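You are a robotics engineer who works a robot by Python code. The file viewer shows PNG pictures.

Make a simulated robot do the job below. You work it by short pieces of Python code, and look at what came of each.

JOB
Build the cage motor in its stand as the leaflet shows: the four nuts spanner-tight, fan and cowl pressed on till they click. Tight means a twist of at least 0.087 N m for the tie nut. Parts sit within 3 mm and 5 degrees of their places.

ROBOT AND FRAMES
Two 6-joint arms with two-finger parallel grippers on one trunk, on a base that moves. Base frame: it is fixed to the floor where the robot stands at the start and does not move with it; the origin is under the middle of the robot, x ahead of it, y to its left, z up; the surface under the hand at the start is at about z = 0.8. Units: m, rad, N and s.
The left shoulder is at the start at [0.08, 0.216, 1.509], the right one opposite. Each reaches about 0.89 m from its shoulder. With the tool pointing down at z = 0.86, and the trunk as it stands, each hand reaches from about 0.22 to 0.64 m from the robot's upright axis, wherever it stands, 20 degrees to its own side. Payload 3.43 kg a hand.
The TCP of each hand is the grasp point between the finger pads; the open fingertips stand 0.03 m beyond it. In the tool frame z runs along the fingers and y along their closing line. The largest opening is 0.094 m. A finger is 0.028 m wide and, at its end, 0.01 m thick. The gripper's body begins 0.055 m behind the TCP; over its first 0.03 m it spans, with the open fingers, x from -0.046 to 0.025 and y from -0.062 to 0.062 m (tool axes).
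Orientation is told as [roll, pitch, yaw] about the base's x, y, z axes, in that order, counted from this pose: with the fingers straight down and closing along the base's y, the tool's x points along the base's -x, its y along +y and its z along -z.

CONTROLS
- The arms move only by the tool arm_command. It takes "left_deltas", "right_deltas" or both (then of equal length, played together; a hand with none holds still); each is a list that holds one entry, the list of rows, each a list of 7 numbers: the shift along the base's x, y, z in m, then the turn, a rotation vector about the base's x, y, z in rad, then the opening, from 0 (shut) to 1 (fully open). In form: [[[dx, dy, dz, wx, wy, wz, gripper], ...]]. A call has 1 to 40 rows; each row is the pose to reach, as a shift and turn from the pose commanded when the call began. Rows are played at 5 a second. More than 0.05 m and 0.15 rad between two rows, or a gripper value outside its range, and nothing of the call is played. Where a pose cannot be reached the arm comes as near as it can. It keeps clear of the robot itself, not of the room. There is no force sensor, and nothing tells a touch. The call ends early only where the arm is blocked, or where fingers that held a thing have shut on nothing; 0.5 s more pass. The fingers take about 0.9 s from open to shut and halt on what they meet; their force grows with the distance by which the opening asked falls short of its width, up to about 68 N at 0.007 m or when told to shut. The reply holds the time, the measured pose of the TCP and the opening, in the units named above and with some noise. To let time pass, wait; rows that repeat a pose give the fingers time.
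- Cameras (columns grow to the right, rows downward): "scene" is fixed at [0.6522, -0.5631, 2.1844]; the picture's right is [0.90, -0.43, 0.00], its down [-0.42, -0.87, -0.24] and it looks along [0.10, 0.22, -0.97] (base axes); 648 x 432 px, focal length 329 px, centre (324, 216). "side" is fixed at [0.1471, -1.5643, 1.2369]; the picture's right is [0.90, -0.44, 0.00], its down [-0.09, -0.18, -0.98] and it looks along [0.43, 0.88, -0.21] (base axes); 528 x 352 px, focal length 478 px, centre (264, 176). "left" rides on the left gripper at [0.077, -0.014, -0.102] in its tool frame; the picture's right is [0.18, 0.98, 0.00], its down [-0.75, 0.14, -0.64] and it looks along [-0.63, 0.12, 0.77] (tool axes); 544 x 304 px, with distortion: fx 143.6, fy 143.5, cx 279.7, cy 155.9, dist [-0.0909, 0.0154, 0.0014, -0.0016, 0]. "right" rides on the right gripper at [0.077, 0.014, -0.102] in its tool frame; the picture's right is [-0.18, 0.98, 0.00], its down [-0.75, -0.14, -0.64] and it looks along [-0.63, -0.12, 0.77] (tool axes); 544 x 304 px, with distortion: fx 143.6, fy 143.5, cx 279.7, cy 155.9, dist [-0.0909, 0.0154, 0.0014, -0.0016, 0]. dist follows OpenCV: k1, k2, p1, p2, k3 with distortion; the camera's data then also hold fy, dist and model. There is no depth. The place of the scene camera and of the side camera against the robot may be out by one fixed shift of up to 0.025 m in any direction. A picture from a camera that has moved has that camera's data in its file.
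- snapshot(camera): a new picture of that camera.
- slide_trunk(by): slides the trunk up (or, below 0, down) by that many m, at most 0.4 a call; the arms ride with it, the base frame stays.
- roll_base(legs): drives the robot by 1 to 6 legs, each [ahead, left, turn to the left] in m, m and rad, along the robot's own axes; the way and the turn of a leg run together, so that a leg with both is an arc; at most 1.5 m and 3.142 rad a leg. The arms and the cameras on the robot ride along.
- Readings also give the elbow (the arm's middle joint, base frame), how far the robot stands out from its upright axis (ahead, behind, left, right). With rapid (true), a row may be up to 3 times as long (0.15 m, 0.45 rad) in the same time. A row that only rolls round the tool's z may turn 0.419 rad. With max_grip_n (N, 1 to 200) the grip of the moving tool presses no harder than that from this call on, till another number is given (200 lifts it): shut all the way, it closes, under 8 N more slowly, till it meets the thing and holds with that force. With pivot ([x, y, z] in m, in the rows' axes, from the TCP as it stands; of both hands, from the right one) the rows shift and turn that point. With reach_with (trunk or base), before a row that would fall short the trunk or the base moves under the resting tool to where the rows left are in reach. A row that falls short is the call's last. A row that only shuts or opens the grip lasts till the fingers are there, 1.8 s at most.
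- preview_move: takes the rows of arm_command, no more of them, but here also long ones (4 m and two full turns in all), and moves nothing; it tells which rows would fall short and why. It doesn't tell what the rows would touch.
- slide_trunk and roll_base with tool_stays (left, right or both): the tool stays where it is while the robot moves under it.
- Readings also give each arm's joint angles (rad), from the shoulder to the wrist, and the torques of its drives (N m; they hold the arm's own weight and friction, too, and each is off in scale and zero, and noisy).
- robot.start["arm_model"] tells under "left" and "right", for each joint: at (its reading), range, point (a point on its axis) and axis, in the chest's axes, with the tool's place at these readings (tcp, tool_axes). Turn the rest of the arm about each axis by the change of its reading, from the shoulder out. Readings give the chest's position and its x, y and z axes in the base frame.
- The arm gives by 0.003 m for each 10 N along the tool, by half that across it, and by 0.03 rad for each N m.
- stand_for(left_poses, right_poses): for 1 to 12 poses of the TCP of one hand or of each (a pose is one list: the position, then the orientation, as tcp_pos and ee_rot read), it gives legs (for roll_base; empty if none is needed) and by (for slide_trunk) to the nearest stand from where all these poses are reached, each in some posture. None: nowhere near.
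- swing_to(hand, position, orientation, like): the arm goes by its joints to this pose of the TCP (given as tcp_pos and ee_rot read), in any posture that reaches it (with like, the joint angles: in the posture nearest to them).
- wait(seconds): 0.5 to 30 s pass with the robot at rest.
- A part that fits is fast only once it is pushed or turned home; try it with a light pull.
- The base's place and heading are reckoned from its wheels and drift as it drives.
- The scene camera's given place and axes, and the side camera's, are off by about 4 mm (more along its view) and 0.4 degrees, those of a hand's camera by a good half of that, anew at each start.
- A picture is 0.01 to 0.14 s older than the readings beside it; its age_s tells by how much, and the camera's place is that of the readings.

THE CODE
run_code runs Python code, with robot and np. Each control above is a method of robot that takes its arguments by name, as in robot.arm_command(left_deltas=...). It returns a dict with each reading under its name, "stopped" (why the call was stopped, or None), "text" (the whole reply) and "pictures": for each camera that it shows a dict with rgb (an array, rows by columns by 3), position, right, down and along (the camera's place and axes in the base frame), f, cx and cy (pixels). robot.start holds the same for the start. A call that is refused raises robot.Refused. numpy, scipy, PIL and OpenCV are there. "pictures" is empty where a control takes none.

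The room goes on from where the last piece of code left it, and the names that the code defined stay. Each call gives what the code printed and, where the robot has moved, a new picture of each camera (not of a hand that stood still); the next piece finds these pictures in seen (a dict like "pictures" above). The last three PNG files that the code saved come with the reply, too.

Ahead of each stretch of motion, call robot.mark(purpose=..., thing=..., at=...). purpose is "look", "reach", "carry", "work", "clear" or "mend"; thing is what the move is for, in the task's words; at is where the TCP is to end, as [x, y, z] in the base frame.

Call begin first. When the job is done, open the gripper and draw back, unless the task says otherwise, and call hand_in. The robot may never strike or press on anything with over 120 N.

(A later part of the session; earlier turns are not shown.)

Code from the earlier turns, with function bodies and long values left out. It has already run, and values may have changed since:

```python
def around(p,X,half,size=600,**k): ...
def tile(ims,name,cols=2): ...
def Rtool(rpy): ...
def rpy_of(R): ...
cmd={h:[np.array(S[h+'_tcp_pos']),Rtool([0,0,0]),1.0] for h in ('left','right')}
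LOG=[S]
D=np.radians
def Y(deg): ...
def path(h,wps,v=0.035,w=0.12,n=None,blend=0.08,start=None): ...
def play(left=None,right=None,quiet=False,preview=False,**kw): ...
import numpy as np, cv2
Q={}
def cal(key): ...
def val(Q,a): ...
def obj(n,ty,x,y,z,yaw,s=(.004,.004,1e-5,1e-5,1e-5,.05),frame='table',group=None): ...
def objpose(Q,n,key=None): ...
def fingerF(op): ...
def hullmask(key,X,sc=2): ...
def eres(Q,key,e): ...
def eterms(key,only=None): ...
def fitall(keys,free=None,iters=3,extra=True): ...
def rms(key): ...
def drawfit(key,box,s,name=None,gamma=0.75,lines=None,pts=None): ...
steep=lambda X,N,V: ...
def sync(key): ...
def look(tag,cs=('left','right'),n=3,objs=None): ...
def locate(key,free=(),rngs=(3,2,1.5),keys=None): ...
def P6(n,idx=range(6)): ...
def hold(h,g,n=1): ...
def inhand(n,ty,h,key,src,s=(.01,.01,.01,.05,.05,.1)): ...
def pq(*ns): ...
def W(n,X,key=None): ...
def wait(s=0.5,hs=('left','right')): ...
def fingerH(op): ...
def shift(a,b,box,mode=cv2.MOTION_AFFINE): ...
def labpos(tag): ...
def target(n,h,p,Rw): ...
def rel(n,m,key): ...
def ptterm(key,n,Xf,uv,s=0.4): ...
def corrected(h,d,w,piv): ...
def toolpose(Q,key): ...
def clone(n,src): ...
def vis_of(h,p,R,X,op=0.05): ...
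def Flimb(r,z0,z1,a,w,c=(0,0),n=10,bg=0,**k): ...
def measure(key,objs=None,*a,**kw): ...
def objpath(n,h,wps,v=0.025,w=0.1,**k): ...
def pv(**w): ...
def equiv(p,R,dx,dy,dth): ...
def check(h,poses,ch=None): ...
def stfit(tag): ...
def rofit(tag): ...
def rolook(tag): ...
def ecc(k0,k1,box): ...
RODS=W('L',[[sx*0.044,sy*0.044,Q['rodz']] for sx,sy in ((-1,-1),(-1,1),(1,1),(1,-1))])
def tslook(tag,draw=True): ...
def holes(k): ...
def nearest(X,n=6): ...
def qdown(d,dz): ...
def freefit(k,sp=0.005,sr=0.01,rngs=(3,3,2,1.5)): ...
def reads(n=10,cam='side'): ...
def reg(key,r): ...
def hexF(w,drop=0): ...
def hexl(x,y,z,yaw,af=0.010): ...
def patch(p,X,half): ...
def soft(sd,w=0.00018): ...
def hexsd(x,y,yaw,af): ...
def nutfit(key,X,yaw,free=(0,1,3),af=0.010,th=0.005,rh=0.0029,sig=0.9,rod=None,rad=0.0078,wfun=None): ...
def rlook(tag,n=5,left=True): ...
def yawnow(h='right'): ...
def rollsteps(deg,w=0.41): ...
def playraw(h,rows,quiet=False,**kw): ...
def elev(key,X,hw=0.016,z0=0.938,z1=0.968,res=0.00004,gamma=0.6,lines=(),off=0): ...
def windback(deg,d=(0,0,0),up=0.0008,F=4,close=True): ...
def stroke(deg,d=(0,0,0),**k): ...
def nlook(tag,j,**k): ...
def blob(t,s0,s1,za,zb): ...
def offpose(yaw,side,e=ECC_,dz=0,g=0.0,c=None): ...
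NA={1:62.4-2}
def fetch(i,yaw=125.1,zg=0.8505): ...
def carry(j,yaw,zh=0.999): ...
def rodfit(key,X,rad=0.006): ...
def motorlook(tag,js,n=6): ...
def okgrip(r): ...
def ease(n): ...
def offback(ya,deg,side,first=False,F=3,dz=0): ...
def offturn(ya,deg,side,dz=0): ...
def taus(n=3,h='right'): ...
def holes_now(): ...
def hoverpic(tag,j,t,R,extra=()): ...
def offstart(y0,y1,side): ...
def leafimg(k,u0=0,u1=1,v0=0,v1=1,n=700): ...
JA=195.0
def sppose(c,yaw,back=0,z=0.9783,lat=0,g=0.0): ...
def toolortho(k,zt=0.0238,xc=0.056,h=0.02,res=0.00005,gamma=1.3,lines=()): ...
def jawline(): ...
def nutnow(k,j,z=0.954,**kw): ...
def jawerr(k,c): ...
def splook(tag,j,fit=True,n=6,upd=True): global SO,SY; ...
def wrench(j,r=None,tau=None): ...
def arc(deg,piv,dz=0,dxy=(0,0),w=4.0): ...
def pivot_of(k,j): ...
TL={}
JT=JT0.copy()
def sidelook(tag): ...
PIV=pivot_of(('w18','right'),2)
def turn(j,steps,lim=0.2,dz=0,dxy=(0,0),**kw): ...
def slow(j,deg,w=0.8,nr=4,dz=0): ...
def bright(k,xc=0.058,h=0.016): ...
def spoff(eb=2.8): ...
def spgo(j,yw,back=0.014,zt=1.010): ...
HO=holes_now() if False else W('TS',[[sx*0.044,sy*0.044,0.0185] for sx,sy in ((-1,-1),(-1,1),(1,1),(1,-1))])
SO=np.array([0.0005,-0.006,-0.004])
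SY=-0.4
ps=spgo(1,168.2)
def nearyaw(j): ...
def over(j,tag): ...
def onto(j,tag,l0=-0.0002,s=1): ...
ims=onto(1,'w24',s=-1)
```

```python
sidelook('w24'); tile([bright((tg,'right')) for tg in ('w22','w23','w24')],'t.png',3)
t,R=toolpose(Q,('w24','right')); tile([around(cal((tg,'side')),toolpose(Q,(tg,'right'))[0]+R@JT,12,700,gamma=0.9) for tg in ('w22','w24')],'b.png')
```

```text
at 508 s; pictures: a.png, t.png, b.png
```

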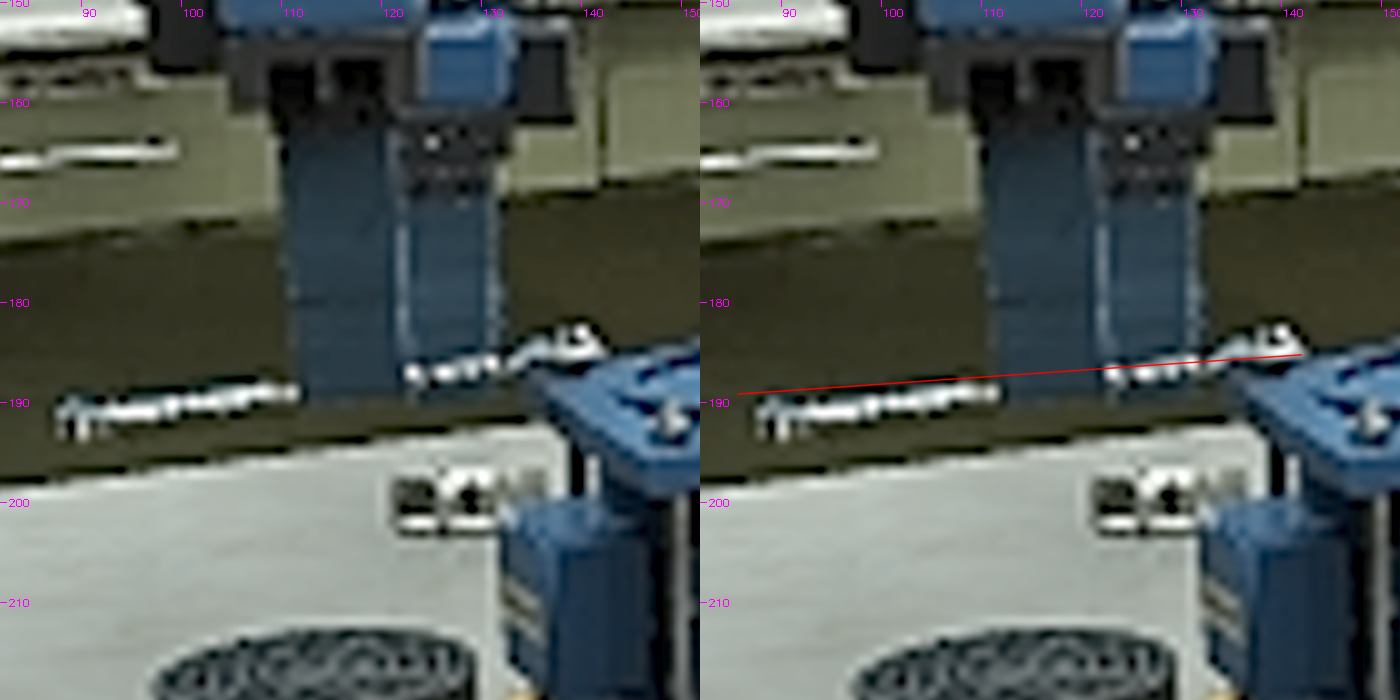

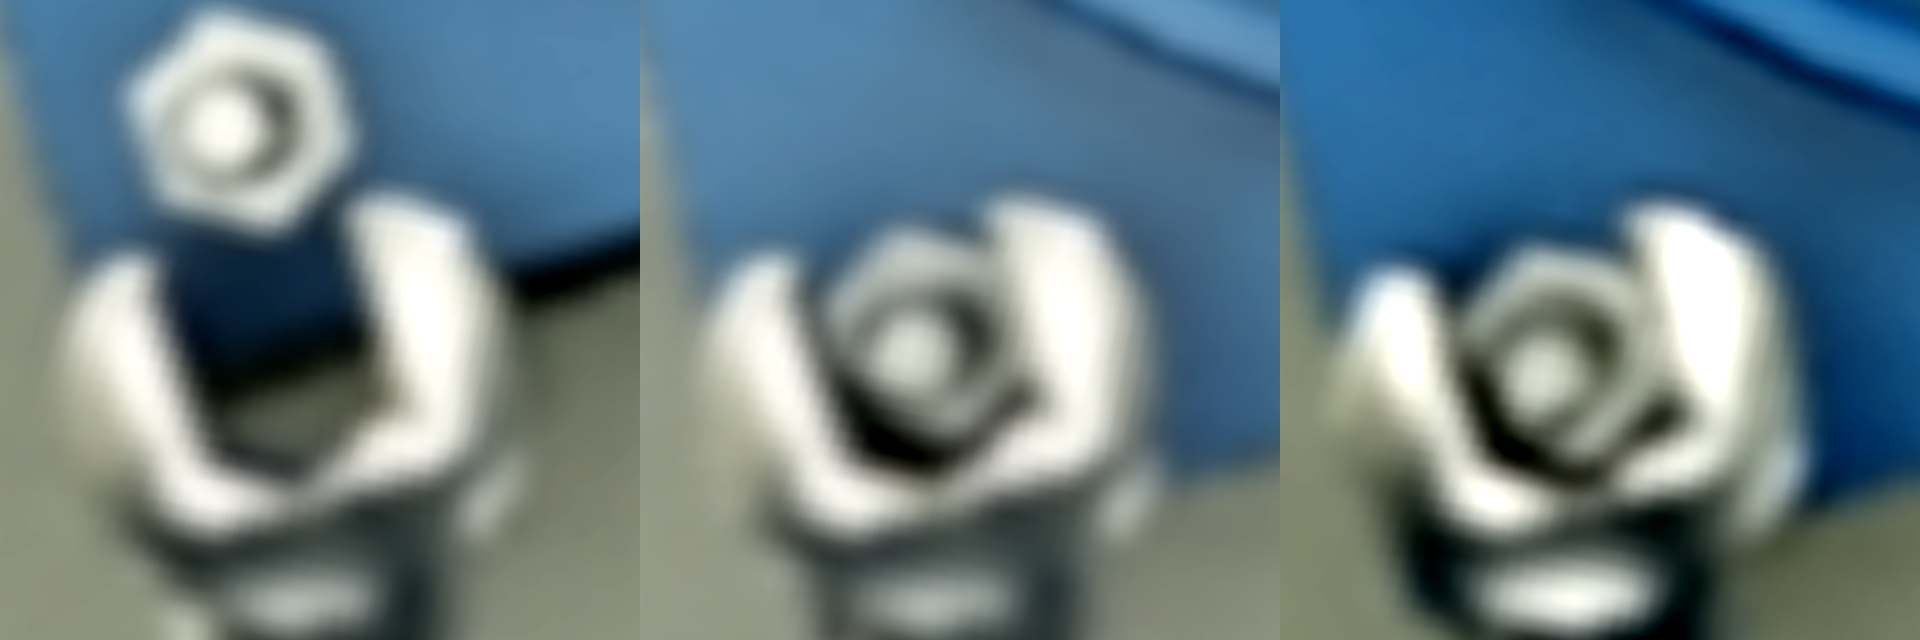

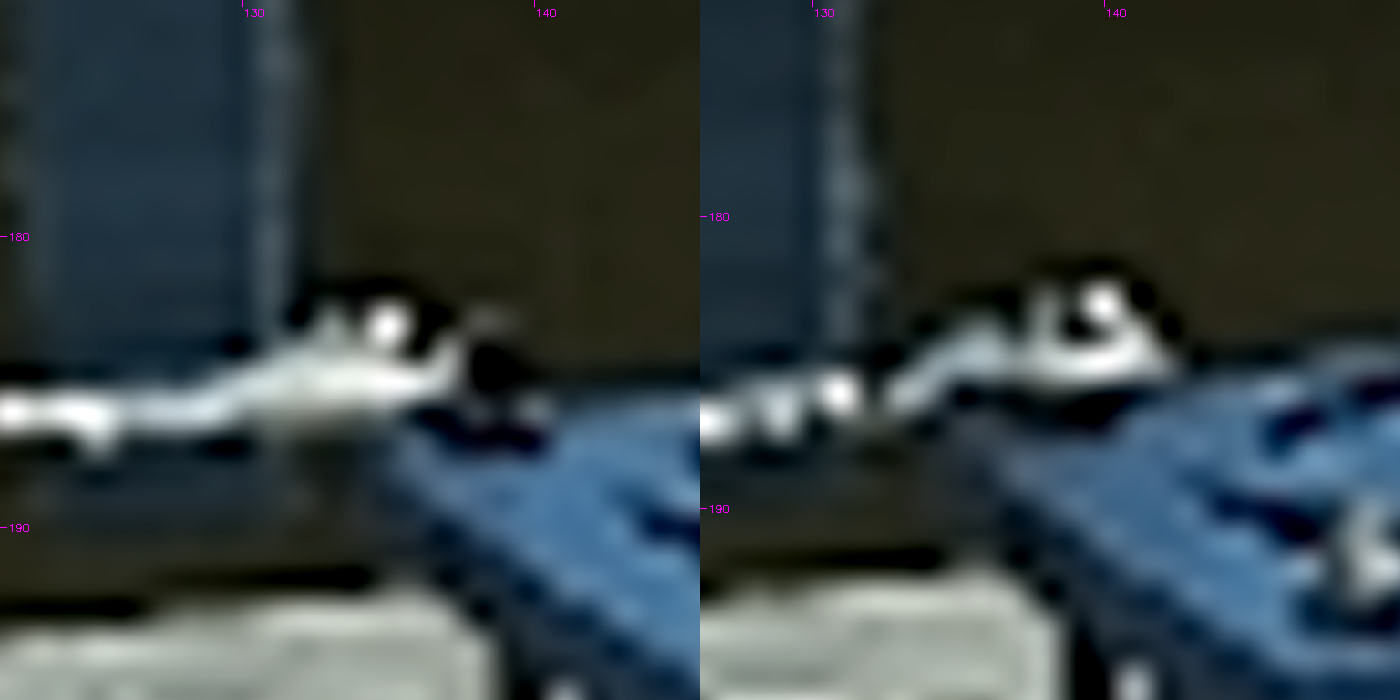

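```python
def nudge(fwd=0,lat=0,dz=0):
    ang=D(yawnow()+JA); d=np.array([np.cos(ang),np.sin(ang),0]); n=np.array([-d[1],d[0],0]); return fwd*d+lat*n+[0,0,dz]
p=cmd['right'][0]
robot.mark(purpose='mend',thing='tie nut (spanner)',at=[float(x) for x in p+nudge(-0.0008,0.0009,0.0012)])
r=play(right=path('right',[(p+nudge(-0.0002,0.0002,0.0018),None,None),(p+nudge(-0.0008,0.0011,0.0018),None,None)],v=0.001,blend=0)); wrench(1)
ims=splook('w25',1,fit=False,upd=False); tile([ims[0],bright(('w25','right'))],'t.png'); sidelook('w25')
```

```text
right t=509.1 pos [0.3392, -0.2601, 0.9797] cmd [ 0.339  -0.2679  0.976 ] rot [0.002, -0.002, 2.951] open 0.01 
   q [-0.82, 0.079, 0.0, 1.717, 0.0, -1.799, -2.128] tau [0.1, 11.36, 0.29, 10.23, 0.09, -0.22, 0.03]
chest [-0.0, -0.3258, 1.5081] [-0.839, 0.001]
   push along jaw -0.2 N, sideways -0.4 N, clockwise twist on the nut -0.026 N m, opening 0.0100
('w25', 'right') {'cowl': (48, 0.3), 'rh': (10, 0.57), 'TS': (19, 0.15)}
('w25', 'right') tool [ 0.3394 -0.2632  0.9798] [  0.1909  -0.14   169.2188] cmd-actual mm [-0.397  -4.7017 -3.8657] deg [ 0.1609 -0.1737 -0.2949]
nut moved [-0.26 -0.5 ]
back 1.71 lat 0.01 mm, jaw-nut angle -0.0, head bottom 0.9513, jaw dir 364.2
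at 509 s; pictures: scene, side, t.png, a.png
```

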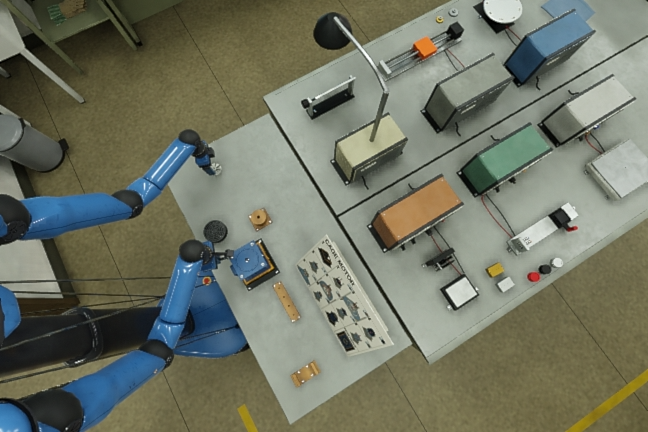

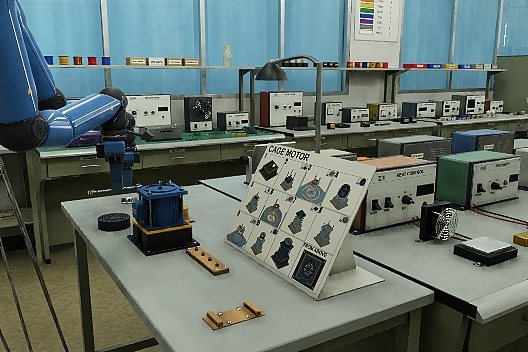

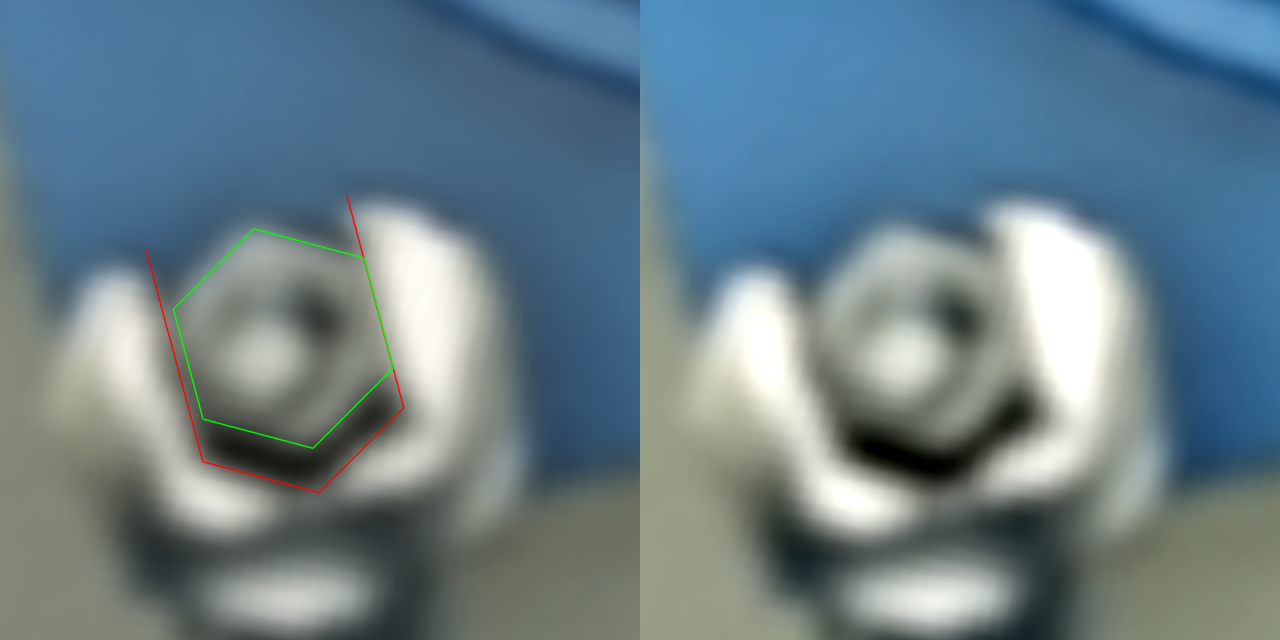

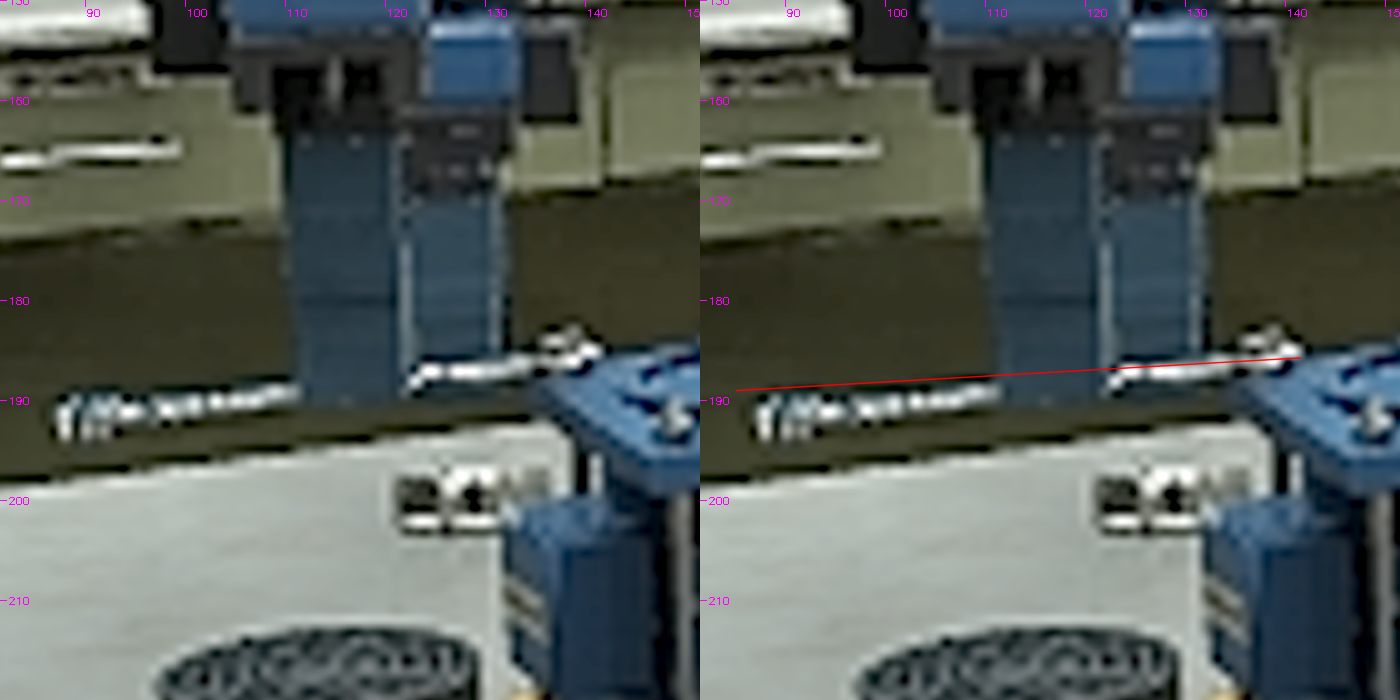

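```python
PITCH=-3.0; JT=np.array([0.0556,-0.0016,0.0212])
def YP(y): return Rtool([0,D(PITCH),D(y)])
def sppose(c,yaw,back=0,z=0.9783,lat=0,g=0.0):
    a=D(yaw+JA); R=YP(yaw); J=np.array(c[:2])-back*np.array([np.cos(a),np.sin(a)])+lat*np.array([-np.sin(a),np.cos(a)])
    return (np.r_[J-(R@JT)[:2],z]+SO,YP(yaw+SY),g)
p,R,g=cmd['right']; R2=YP(yawnow()); J=p+R@JT+nudge(0.0002,0,-0.0036); p2=J-R2@JT
robot.mark(purpose='work',thing='tie nut (spanner)',at=[float(x) for x in p2])
r=play(right=path('right',[(p2,R2,None)],n=3)); wrench(1)
ims=splook('w26',1,fit=False,upd=False); tile([ims[0],bright(('w26','right'))],'t.png'); sidelook('w26')
```

```text
right t=510.1 pos [0.3418, -0.2593, 0.9785] cmd [ 0.3404 -0.2681  0.9752] rot [0.008, -0.049, 2.949] open 0.01 
   q [-0.798, 0.099, 0.0, 1.689, 0.04, -1.822, -2.14] tau [0.13, 11.23, 0.67, 9.63, 0.25, -0.09, -0.08]
chest [-0.0001, -0.326, 1.5082] [-0.839, 0.001]
   push along jaw -0.2 N, sideways 0.4 N, clockwise twist on the nut -0.091 N m, opening 0.0100
('w26', 'right') {'cowl': (48, 0.34), 'rh': (10, 0.27), 'TS': (17, 0.1)}
('w26', 'right') tool [ 0.3415 -0.2628  0.979 ] [  0.441   -2.9219 169.0156] cmd-actual mm [-1.1326 -5.3299 -3.7829] deg [ 0.4472 -0.0075 -0.1143]
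nut moved [-0.68  0.06]
back -0.36 lat 0.04 mm, jaw-nut angle -0.2, head bottom 0.9504, jaw dir 364.0
at 510 s; pictures: scene, side, t.png, a.png
```

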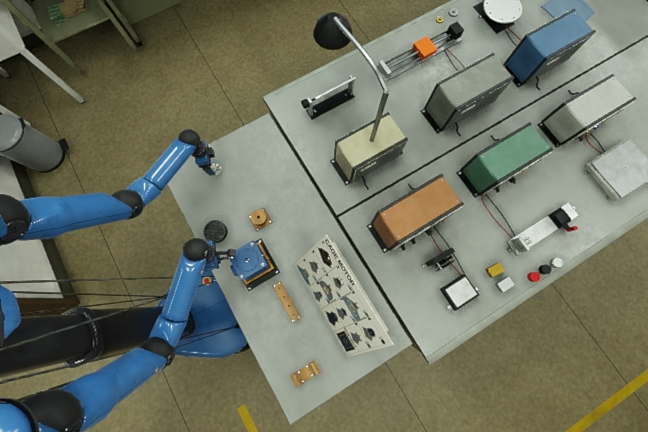

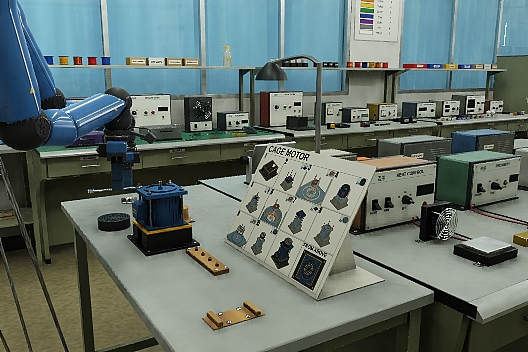

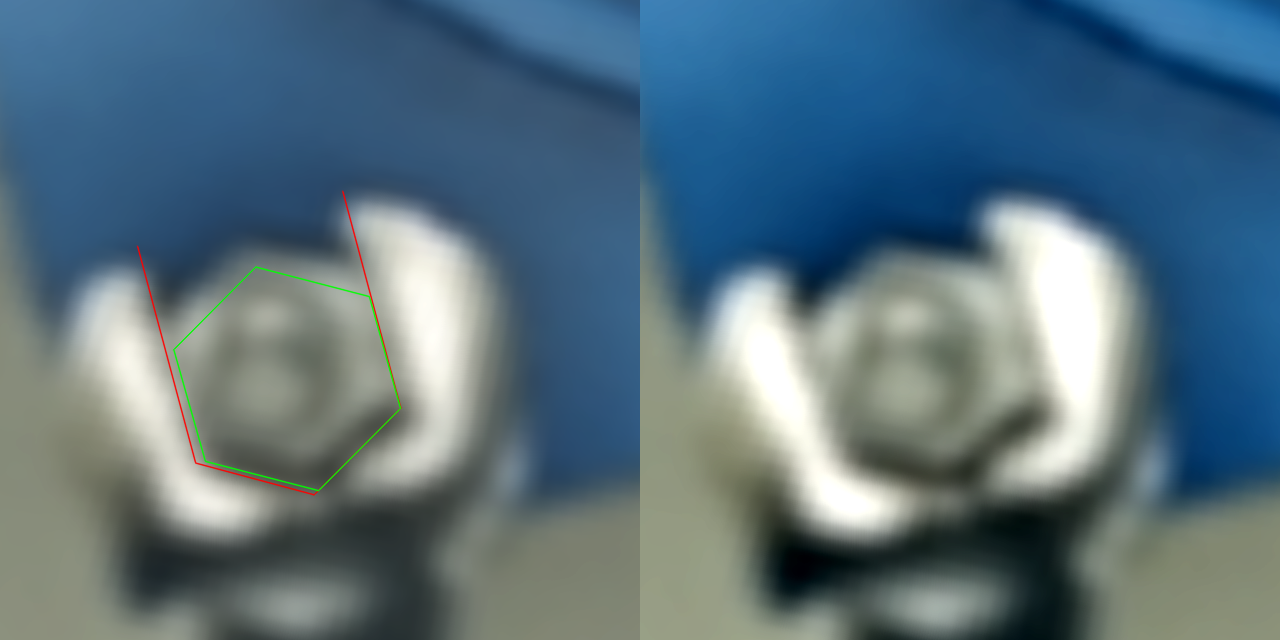

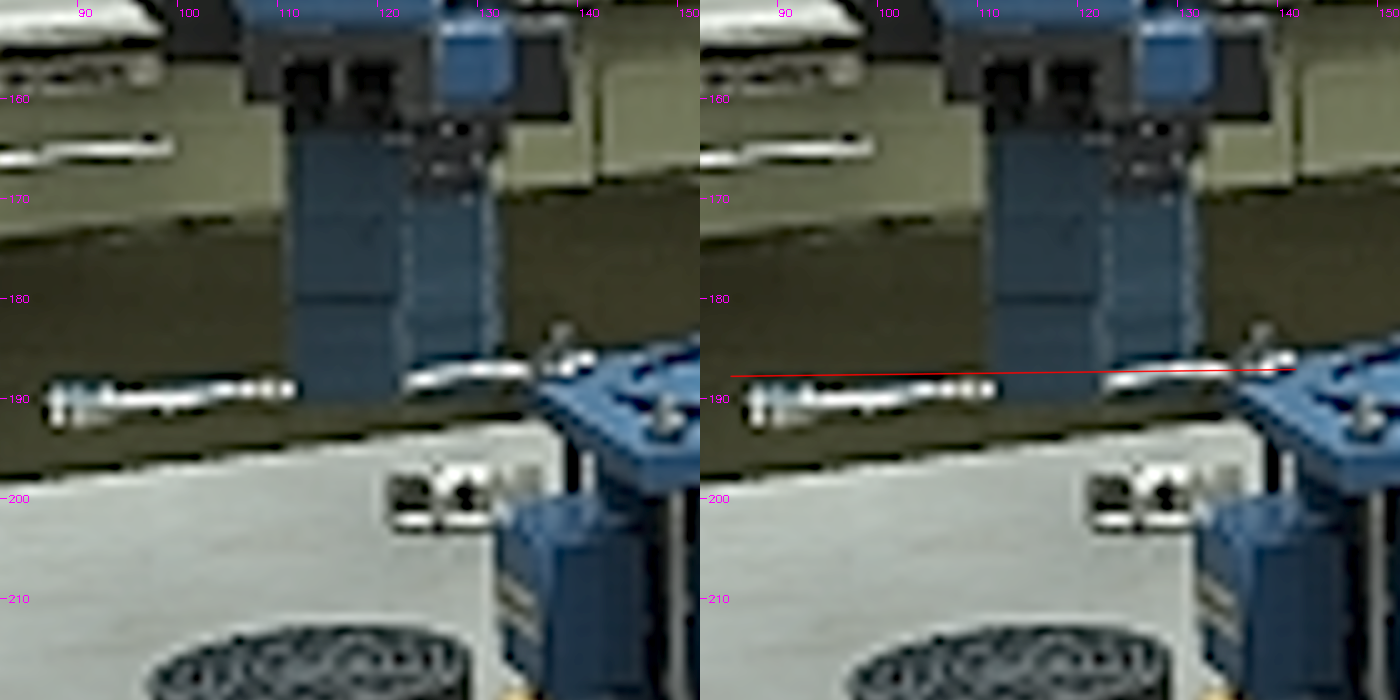

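```python
JT=np.array([0.0553,-0.0016,0.0212])
def piv_jaw(b=0.0008): return cmd['right'][0]+np.r_[(YP(yawnow()-SY)@JT)[:2],0]+nudge(b)
PIV=piv_jaw(); check('right',arc(-120,PIV))
robot.mark(purpose='work',thing='tie nut (spanner)',at=[float(x) for x in arc(-60,PIV)[-1][0]])
turn(1,[25,15,15,12,12,10,10,10],lim=0.42)
NA[1]=np.degrees(LOG[-1]['right_ee_rot'][2])+15+3
n0=len(LOG); tm=taus(2)
for r in LOG[n0:]: print(r['t'],end=''); wrench(1,r)
ims=splook('w27',1,fit=False,upd=False); tile([ims[0],bright(('w27','right'))],'t.png'); pq('TS')
```

```text
right rows 30 max err 0.0 min margin 0.202 at 0 min elbow 1.44 last q [-0.7158  0.2746  0.      1.4443  0.0073 -1.6673 -0.133 ]
yaw cmd 143.9 act 144.8 [-0.85, 13.39, 0.46, 9.88, 0.37, 0.39, 0.26]   push along jaw -0.5 N, sideways 2.5 N, clockwise twist on the nut 0.359 N m, opening 0.0100
yaw cmd 128.9 act 130.0 [-0.63, 13.67, 0.54, 10.4, 0.08, 0.6, 0.38]   push along jaw 0.1 N, sideways 3.0 N, clockwise twist on the nut 0.514 N m, opening 0.0100
[[-0.69  14.06   0.64  10.1    0.05   0.42   0.27   0.01  -1.438]
 [-0.51  13.54   0.54  10.19   0.35   0.25   0.17   0.01  -1.435]]
513.1   push along jaw 0.2 N, sideways 2.2 N, clockwise twist on the nut 0.363 N m, opening 0.0100
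513.6   push along jaw -1.0 N, sideways 1.7 N, clockwise twist on the nut 0.218 N m, opening 0.0100
('w27', 'right') {'cowl': (21, 0.27), 'rh': (20, 0.31), 'TS': (20, 0.14)}
('w27', 'right') tool [ 0.3596 -0.2303  0.9786] [  0.6104  -3.0574 129.6159] cmd-actual mm [-1.0884 -4.8761 -3.3781] deg [ 0.3414 -0.5082 -0.724 ]
nut moved [1.22 0.29]
back 1.00 lat -0.23 mm, jaw-nut angle -3.4, head bottom 0.9499, jaw dir 324.6

 TS [ 0.4434 -0.3114  0.1309 -0.0012  0.0033  0.0901] yaw 5.16 +- [0.0002 0.0002 0.0003 0.004  0.0044 0.0033]
at 514 s; pictures: scene, right, side, t.png
```

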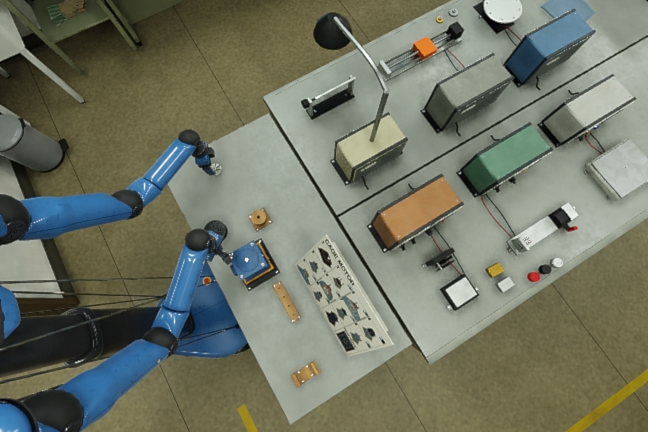

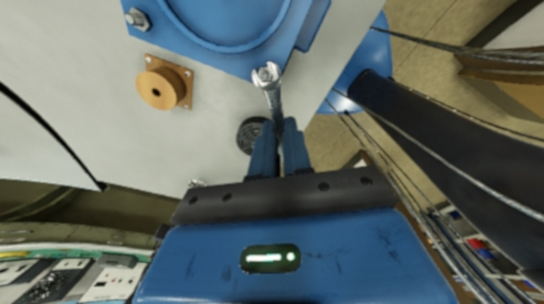

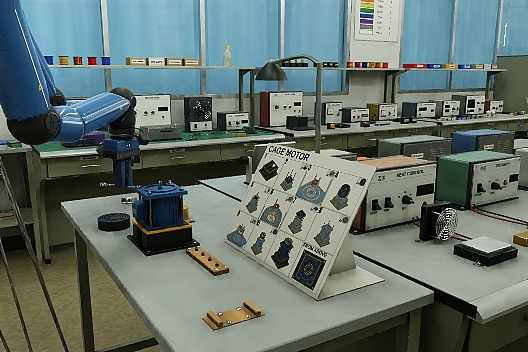

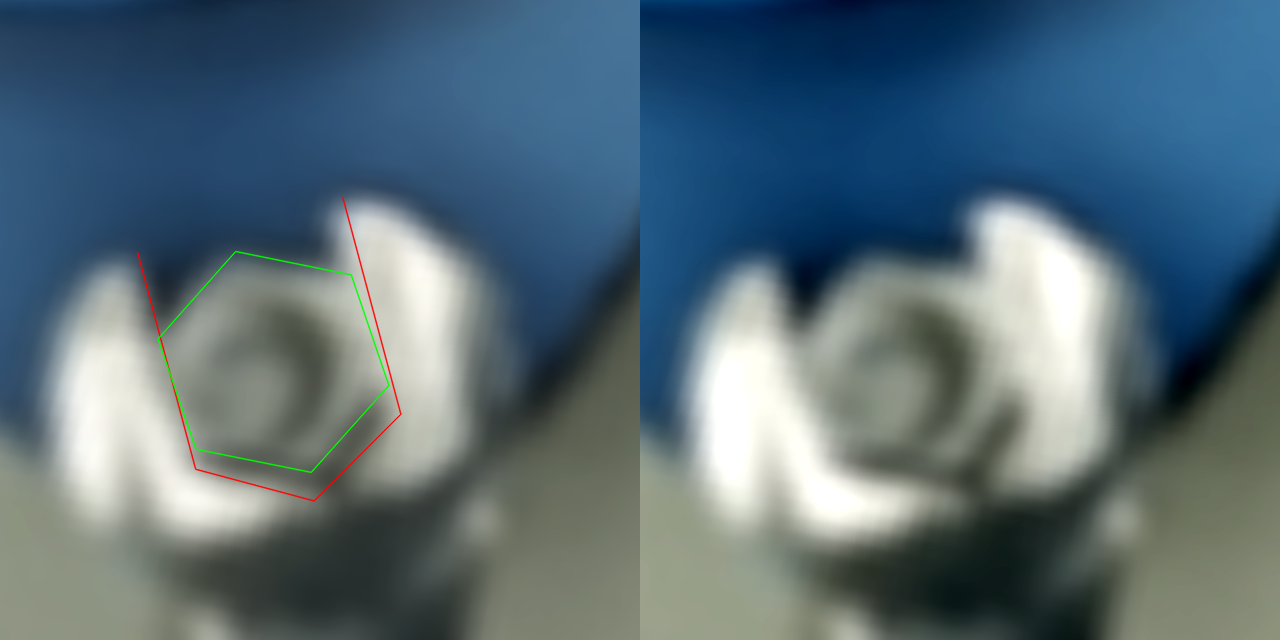

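```python
def spgo(j,yw,back=0.014,zt=1.013):
    A,y0=spoff(); p0,_,g=A[-1]; P=sppose(RODS[j],yw,back=back,z=0.984); y1=yw+SY; wp=[]
    for u,z in ((0.10,zt),(0.5,zt+0.003),(0.90,zt)):
        p=p0+(P[0]-p0)*(u if u==0.5 else 0.1 if u<0.5 else 0.9); wp.append((np.r_[p[:2],z+SO[2]],YP(y0+(y1-y0)*u),g))
    wp.append((P[0]+[0,0,0.012],P[1],g)); wp.append(P)
    return A+path('right',wp,v=0.018,w=0.145,start=A[-1],blend=0.03)
def spclear(ps):
    m=1
    S_=np.array([[x,y,0.03-0.07*(x-0.014)] for x in np.linspace(-0.08,0.066,30) for y in (-0.011,0,0.011)])
    for p,R,g in ps[5:-3]:
        X=S_@R.T+p-SO; d=np.linalg.norm(X[:,:2]-[0.4435,-0.3115],axis=1)
        if (d<0.015).any(): m=min(m,X[d<0.015,2].min()-0.971)
        for c in RODS:
            d=np.linalg.norm(X[:,:2]-c[:2],axis=1)
            if (d<0.008).any(): m=min(m,X[d<0.008,2].min()-0.961)
    print('least height over shaft/rods',round(m,4)); return m>0.004
HO=W('TS',[[sx*0.044,sy*0.044,0.0185] for sx,sy in ((-1,-1),(-1,1),(1,1),(1,-1))]); RODS[3,:2]=HO[3,:2]
SO=np.array([0.0,-0.006,-0.0037]); SY=-0.35
ps=spgo(3,32.1); print(len(ps))
if check('right',ps) and spclear(ps):
    robot.mark(purpose='reach',thing='tie nut (spanner)',at=[float(x) for x in ps[-1][0]])
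    r=play(right=ps); j=3; ims=splook('w28',3); tile(ims,'t.png'); sidelook('w28')
```

```text
21
right rows 21 max err 0.0 min margin 0.155 at 7 min elbow 1.23 last q [-0.4428  0.4326  0.      1.2264  0.0058 -1.6072 -0.1068]
least height over shaft/rods 0.0088
right t=518.2 pos [0.5463, -0.3095, 0.9857] cmd [ 0.5457 -0.3169  0.9803] rot [0.002, -0.052, 0.567] open 0.01 
   q [-0.456, 0.449, 0.0, 1.213, 0.007, -1.609, -0.106] tau [0.26, 17.97, 0.62, 9.71, 0.19, 0.0, -0.02]
chest [-0.0008, -0.3256, 1.5071] [-0.839, 0.001]
('w28', 'right') {'standb': (6, 0.28), 'cowl': (19, 0.16), 'nb': (14, 0.08), 'rh': (12, 0.23), 'TS': (28, 0.18)}
('w28', 'right') tool [ 0.5462 -0.3121  0.9849] [ 0.0392 -3.017  32.4397] cmd-actual mm [-0.4943 -4.7589 -4.5648] deg [-0.0422 -0.0064 -0.6917]
('w28', 'right') nut 3 [-0.32 -0.91] angle -130.6 was -132.9 0.38
back 14.25 lat 1.21 mm, jaw-nut angle -1.9, head bottom 0.9562, jaw dir 227.4
at 518 s; pictures: scene, right, side, t.png, a.png
```

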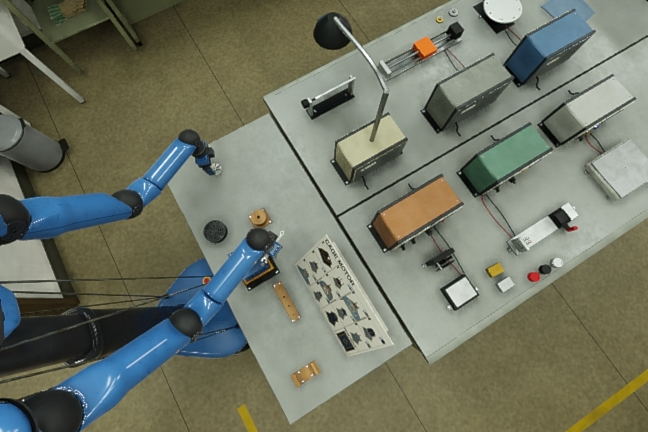

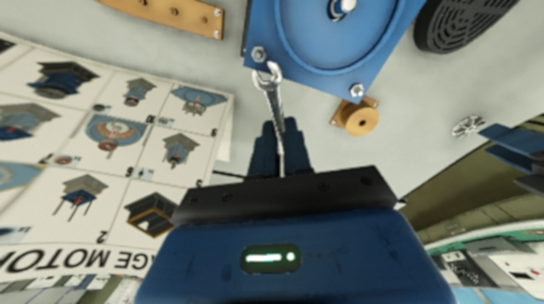

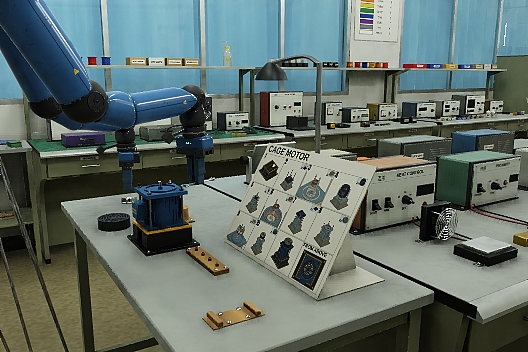

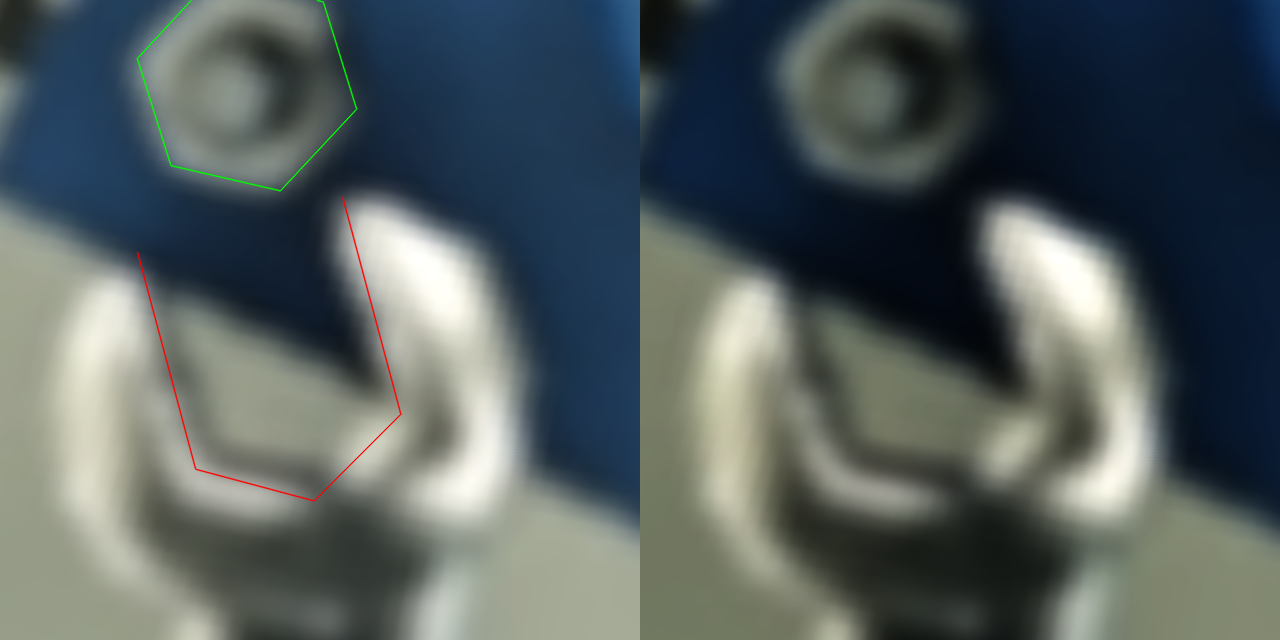

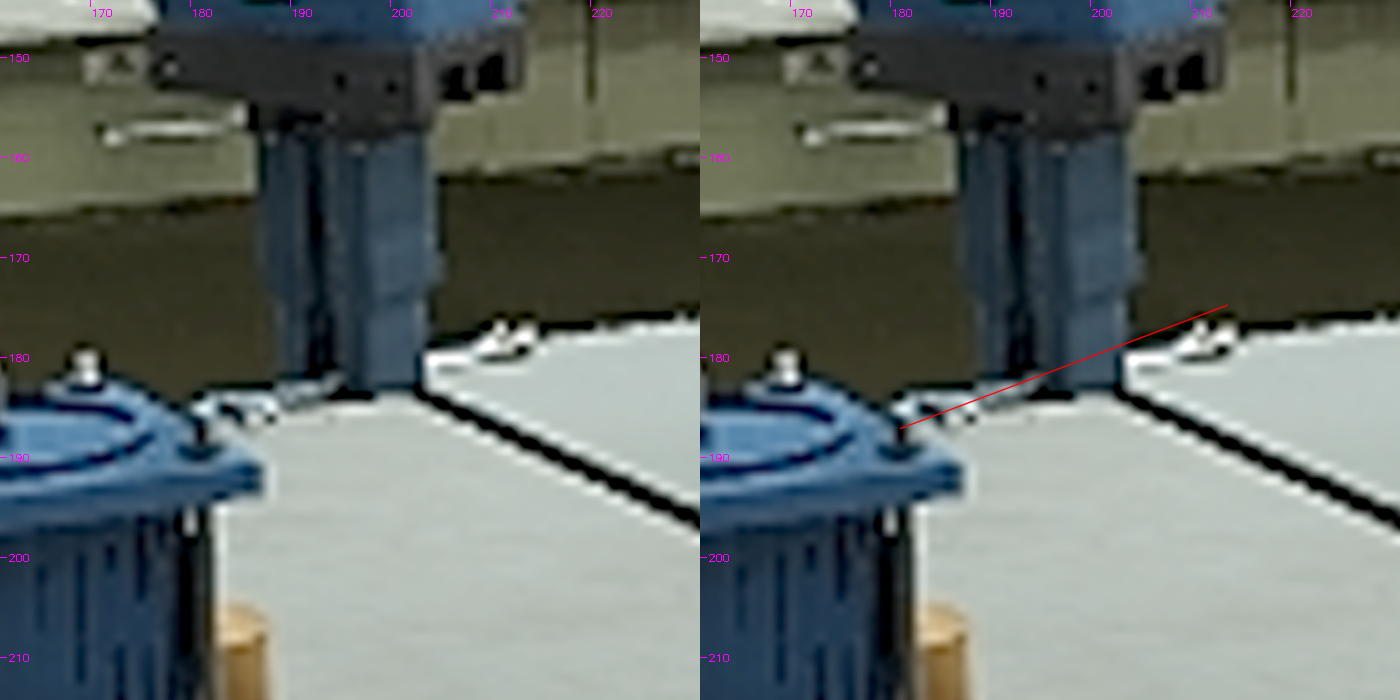

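```python
def over(j,tag):
    yw=nearyaw(j); P=sppose(RODS[j],yw,back=0.0013,z=0.9838)
    robot.mark(purpose='work',thing='tie nut (spanner)',at=[float(x) for x in P[0]])
    r=play(right=path('right',[P],v=0.005)); wrench(j)
    return splook(tag,j,fit=False)
NA[3]=-131.3
ims=over(3,'w29'); tile([ims[0],bright(('w29','right'))],'t.png')
```

```text
right t=519.7 pos [0.5363, -0.3173, 0.9832] cmd [ 0.5354 -0.3246  0.9792] rot [0.003, -0.056, 0.582] open 0.01 
   q [-0.449, 0.407, 0.0, 1.276, 0.009, -1.628, -0.129] tau [-0.57, 17.13, 0.47, 10.12, 0.09, -0.17, 0.02]
chest [-0.0006, -0.3267, 1.5077] [-0.839, 0.001]
   push along jaw 0.3 N, sideways -0.1 N, clockwise twist on the nut -0.012 N m, opening 0.0100
('w29', 'right') {'standb': (8, 0.26), 'cowl': (21, 0.08), 'nb': (14, 0.11), 'rh': (8, 0.44), 'TS': (28, 0.32)}
('w29', 'right') tool [ 0.5358 -0.32    0.9832] [ 0.117  -3.0348 33.4425] cmd-actual mm [-0.4174 -4.6229 -3.9514] deg [-0.1168 -0.0349 -0.4403]
nut moved [0.35 0.16]
back 0.88 lat -0.40 mm, jaw-nut angle -0.3, head bottom 0.9545, jaw dir 228.4
at 520 s; pictures: scene, right, side, t.png
```

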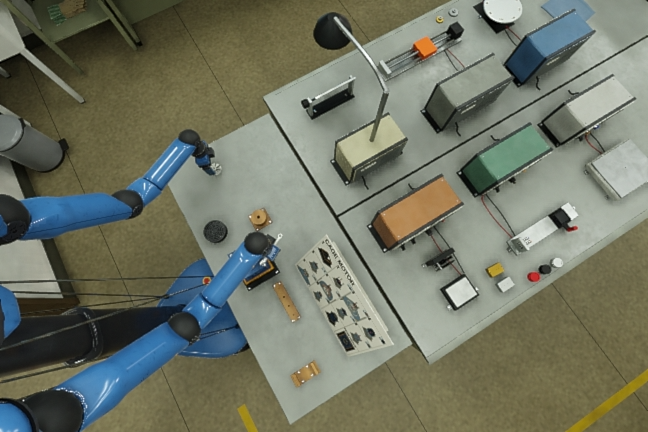

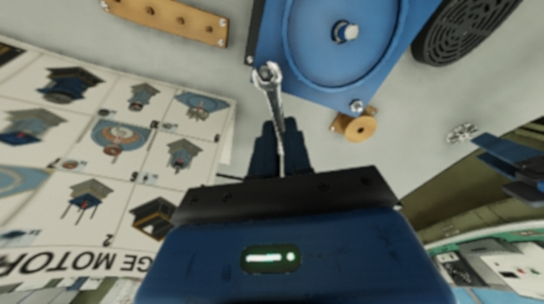

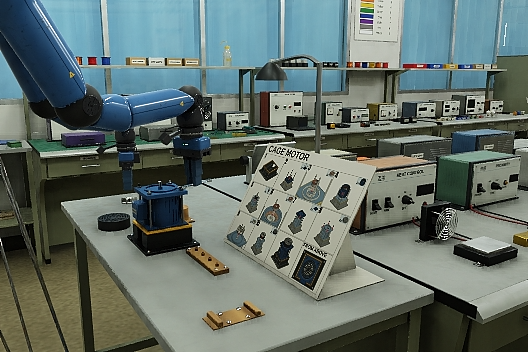

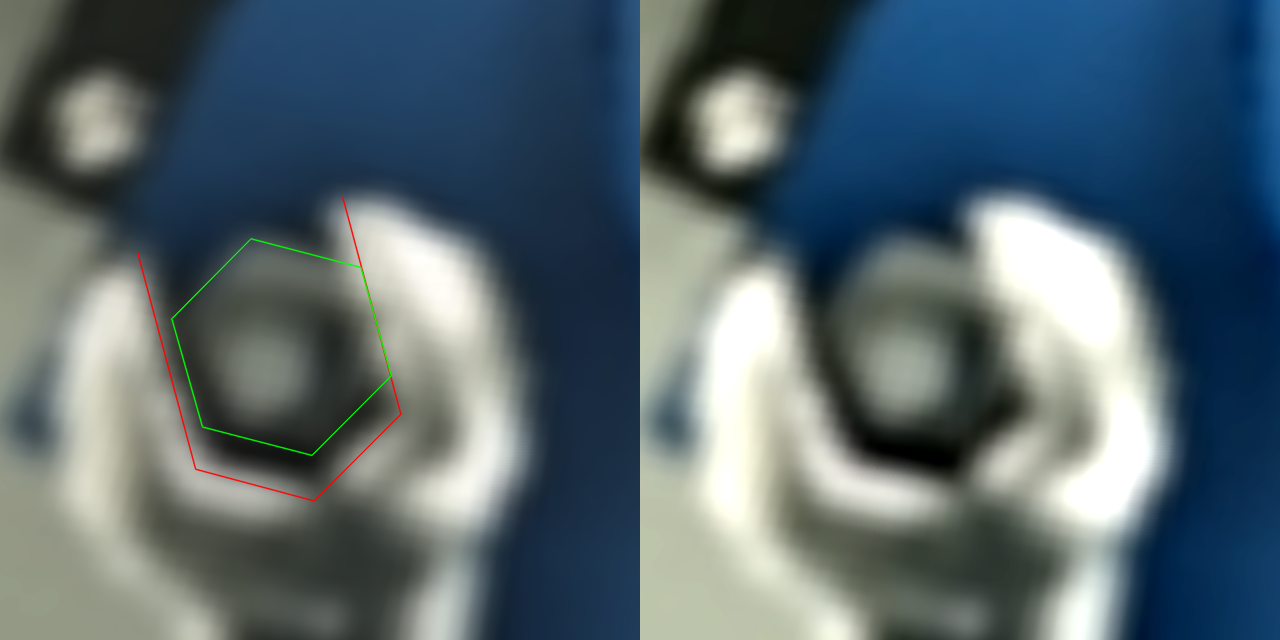

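```python
def onto(j,tag,s=1,ov=0.0006):
    yw=nearyaw(j); e0=LOG[-1]['right_joint torques'][3]
    wp=[sppose(RODS[j],yw,back=0.0013,z=0.9812,lat=0),sppose(RODS[j],yw,back=0.0013,z=0.9806,lat=s*ov),sppose(RODS[j],yw,back=0.0013,z=0.9796,lat=0)]
    r=play(right=path('right',wp,v=0.0012,blend=0,n=4)); wrench(j)
    return splook(tag,j,fit=False,upd=False)
ims=onto(3,'w30',1); tile([ims[0],bright(('w30','right'))],'t.png')
```

```text
right t=520.8 pos [0.5373, -0.3154, 0.9783] cmd [ 0.5358 -0.3243  0.9756] rot [0.003, -0.056, 0.582] open 0.01 
   q [-0.45, 0.412, 0.0, 1.255, 0.009, -1.614, -0.127] tau [-0.69, 16.78, 0.64, 9.83, 0.09, -0.08, 0.03]
chest [-0.0006, -0.3267, 1.5077] [-0.839, 0.001]
   push along jaw -0.1 N, sideways 0.0 N, clockwise twist on the nut -0.001 N m, opening 0.0100
('w30', 'right') {'standb': (7, 0.23), 'cowl': (20, 0.13), 'nb': (14, 0.16), 'rh': (8, 0.59), 'TS': (28, 0.29)}
('w30', 'right') tool [ 0.5368 -0.3188  0.9792] [ 0.0954 -3.074  33.4396] cmd-actual mm [-0.9639 -5.5475 -3.5106] deg [-0.1203  0.0095 -0.185 ]
nut moved [-0.25  0.15]
back 2.50 lat -0.19 mm, jaw-nut angle -0.3, head bottom 0.9504, jaw dir 228.4
at 521 s; pictures: scene, right, side, t.png
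```

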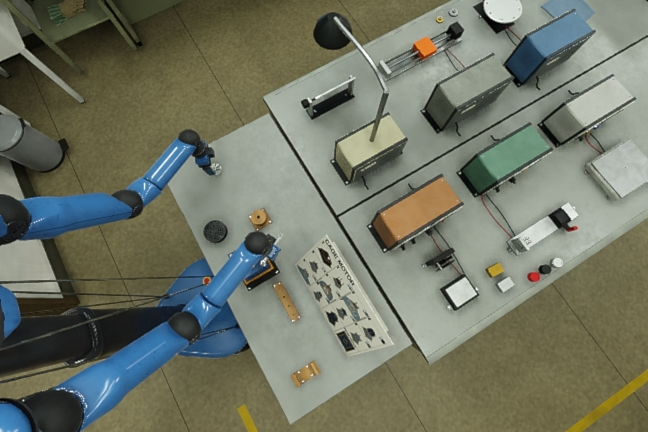

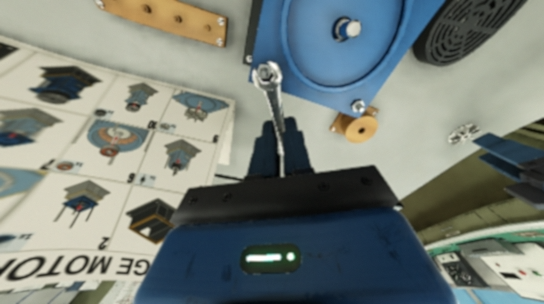

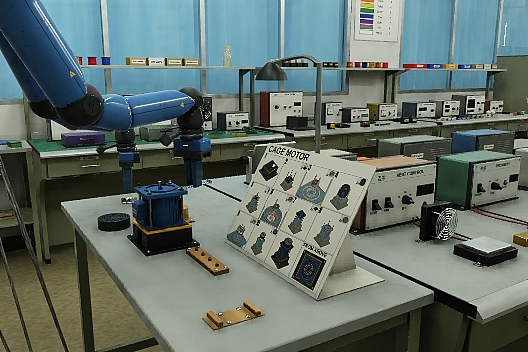

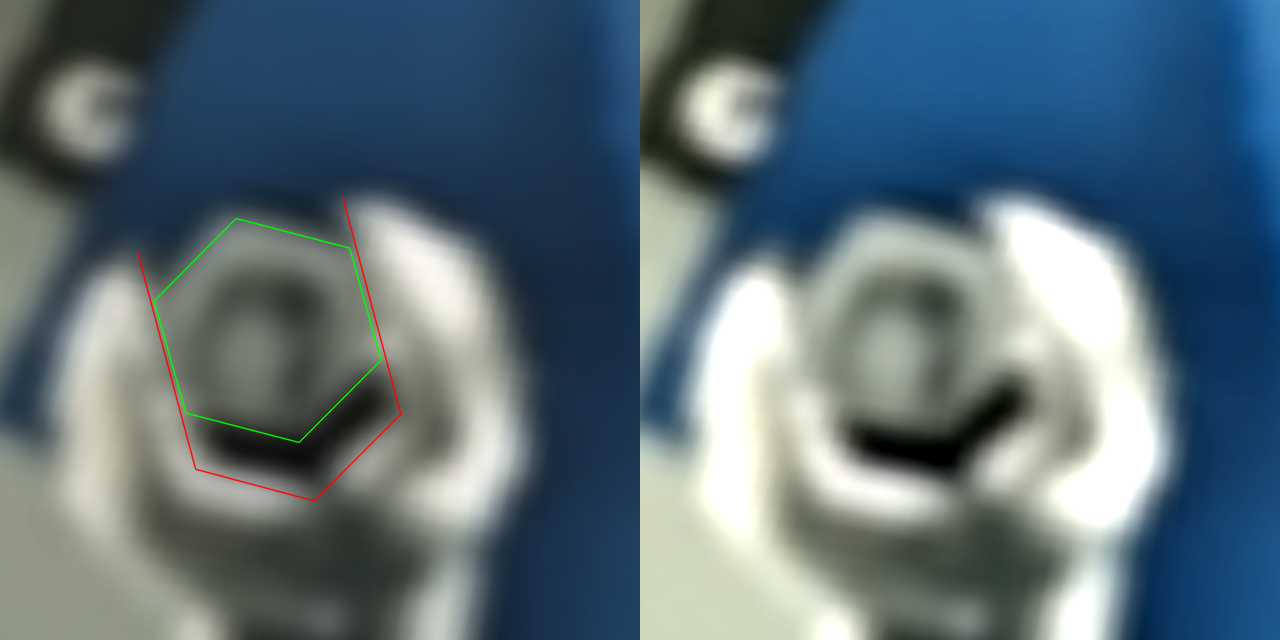

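```python
def tighten(j,steps,pre=(0,0,0),lim=0.42):
    global PIV
    d=nudge(*pre); PIV=piv_jaw(); 
    robot.mark(purpose='work',thing='tie nut (spanner)',at=[float(x) for x in arc(-sum(steps[:3]),PIV)[-1][0]])
    for i,s in enumerate(steps):
        ps=arc(-s,PIV,w=5.0)
        if i==0 and any(pre):
            ps=[(p+d,R,g) for p,R,g in [tuple(cmd['right'])]+ps]; PIV=PIV+d
        r=play(right=ps,quiet=True)
        print('yaw cmd %.1f act %.1f'%(np.degrees(rpy_of(cmd['right'][1])[2]),np.degrees(r['right_ee_rot'][2])),r['right_joint torques'],end=''); w=wrench(j); TL.setdefault(j,[]).append((yawnow(),w,r['right_opening']))
        if r['stopped'] or w[2]>lim or r['right_opening']>0.0112 or np.hypot(w[0],w[1])>7: break
    NA[j]=np.degrees(LOG[-1]['right_ee_rot'][2])+15+3
tighten(3,[30,15,12,12,10,10],pre=(0.0011,0,-0.0004))
n0=len(LOG); tm=taus(2)
for r in LOG[n0:]: print(r['t'],end=''); wrench(3,r)
ims=splook('w31',3,fit=False,upd=False); tile([ims[0],bright(('w31','right'))],'t.png'); pq('TS')
```

```text
yaw cmd 3.3 act 3.7 [-0.66, 15.0, 0.48, 8.65, 0.18, -0.47, 0.09]   push along jaw 1.6 N, sideways -0.3 N, clockwise twist on the nut 0.065 N m, opening 0.0100
yaw cmd -11.7 act -10.9 [-0.47, 15.12, 0.68, 9.89, 0.55, -0.27, 0.17]   push along jaw 1.2 N, sideways -1.5 N, clockwise twist on the nut 0.075 N m, opening 0.0100
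yaw cmd -23.7 act -22.5 [-1.0, 15.48, 0.67, 9.1, 0.42, -0.35, 0.33]   push along jaw 1.6 N, sideways -0.9 N, clockwise twist on the nut 0.272 N m, opening 0.0100
yaw cmd -35.7 act -34.4 [-1.2, 15.06, 0.57, 8.9, 0.45, -0.69, 0.41]   push along jaw 3.0 N, sideways 0.2 N, clockwise twist on the nut 0.428 N m, opening 0.0100
[[-1.06  14.8    0.43   8.78   0.55  -0.35   0.24   0.01   0.962]
 [-1.39  14.09   0.18   9.53   0.61  -0.14   0.21   0.01   0.963]]
525.8   push along jaw 2.1 N, sideways -0.9 N, clockwise twist on the nut 0.188 N m, opening 0.0100
526.3   push along jaw 1.6 N, sideways -1.7 N, clockwise twist on the nut 0.108 N m, opening 0.0100
('w31', 'right') {'nb': (31, 0.13), 'TS': (18, 0.07)}
('w31', 'right') tool [ 0.5371 -0.3815  0.9791] [  0.203   -3.2183 -34.7876] cmd-actual mm [-0.7886 -5.8242 -3.8916] deg [-0.0395  0.2952 -0.9637]
nut moved [-0.13 -0.29]
back 0.81 lat -0.53 mm, jaw-nut angle -3.4, head bottom 0.9503, jaw dir 160.2

 TS [ 0.4438 -0.3113  0.1309 -0.0012  0.0033  0.0845] yaw 4.84 +- [0.0002 0.0003 0.0003 0.004  0.0044 0.0036]
at 526 s; pictures: scene, right, side, t.png
```

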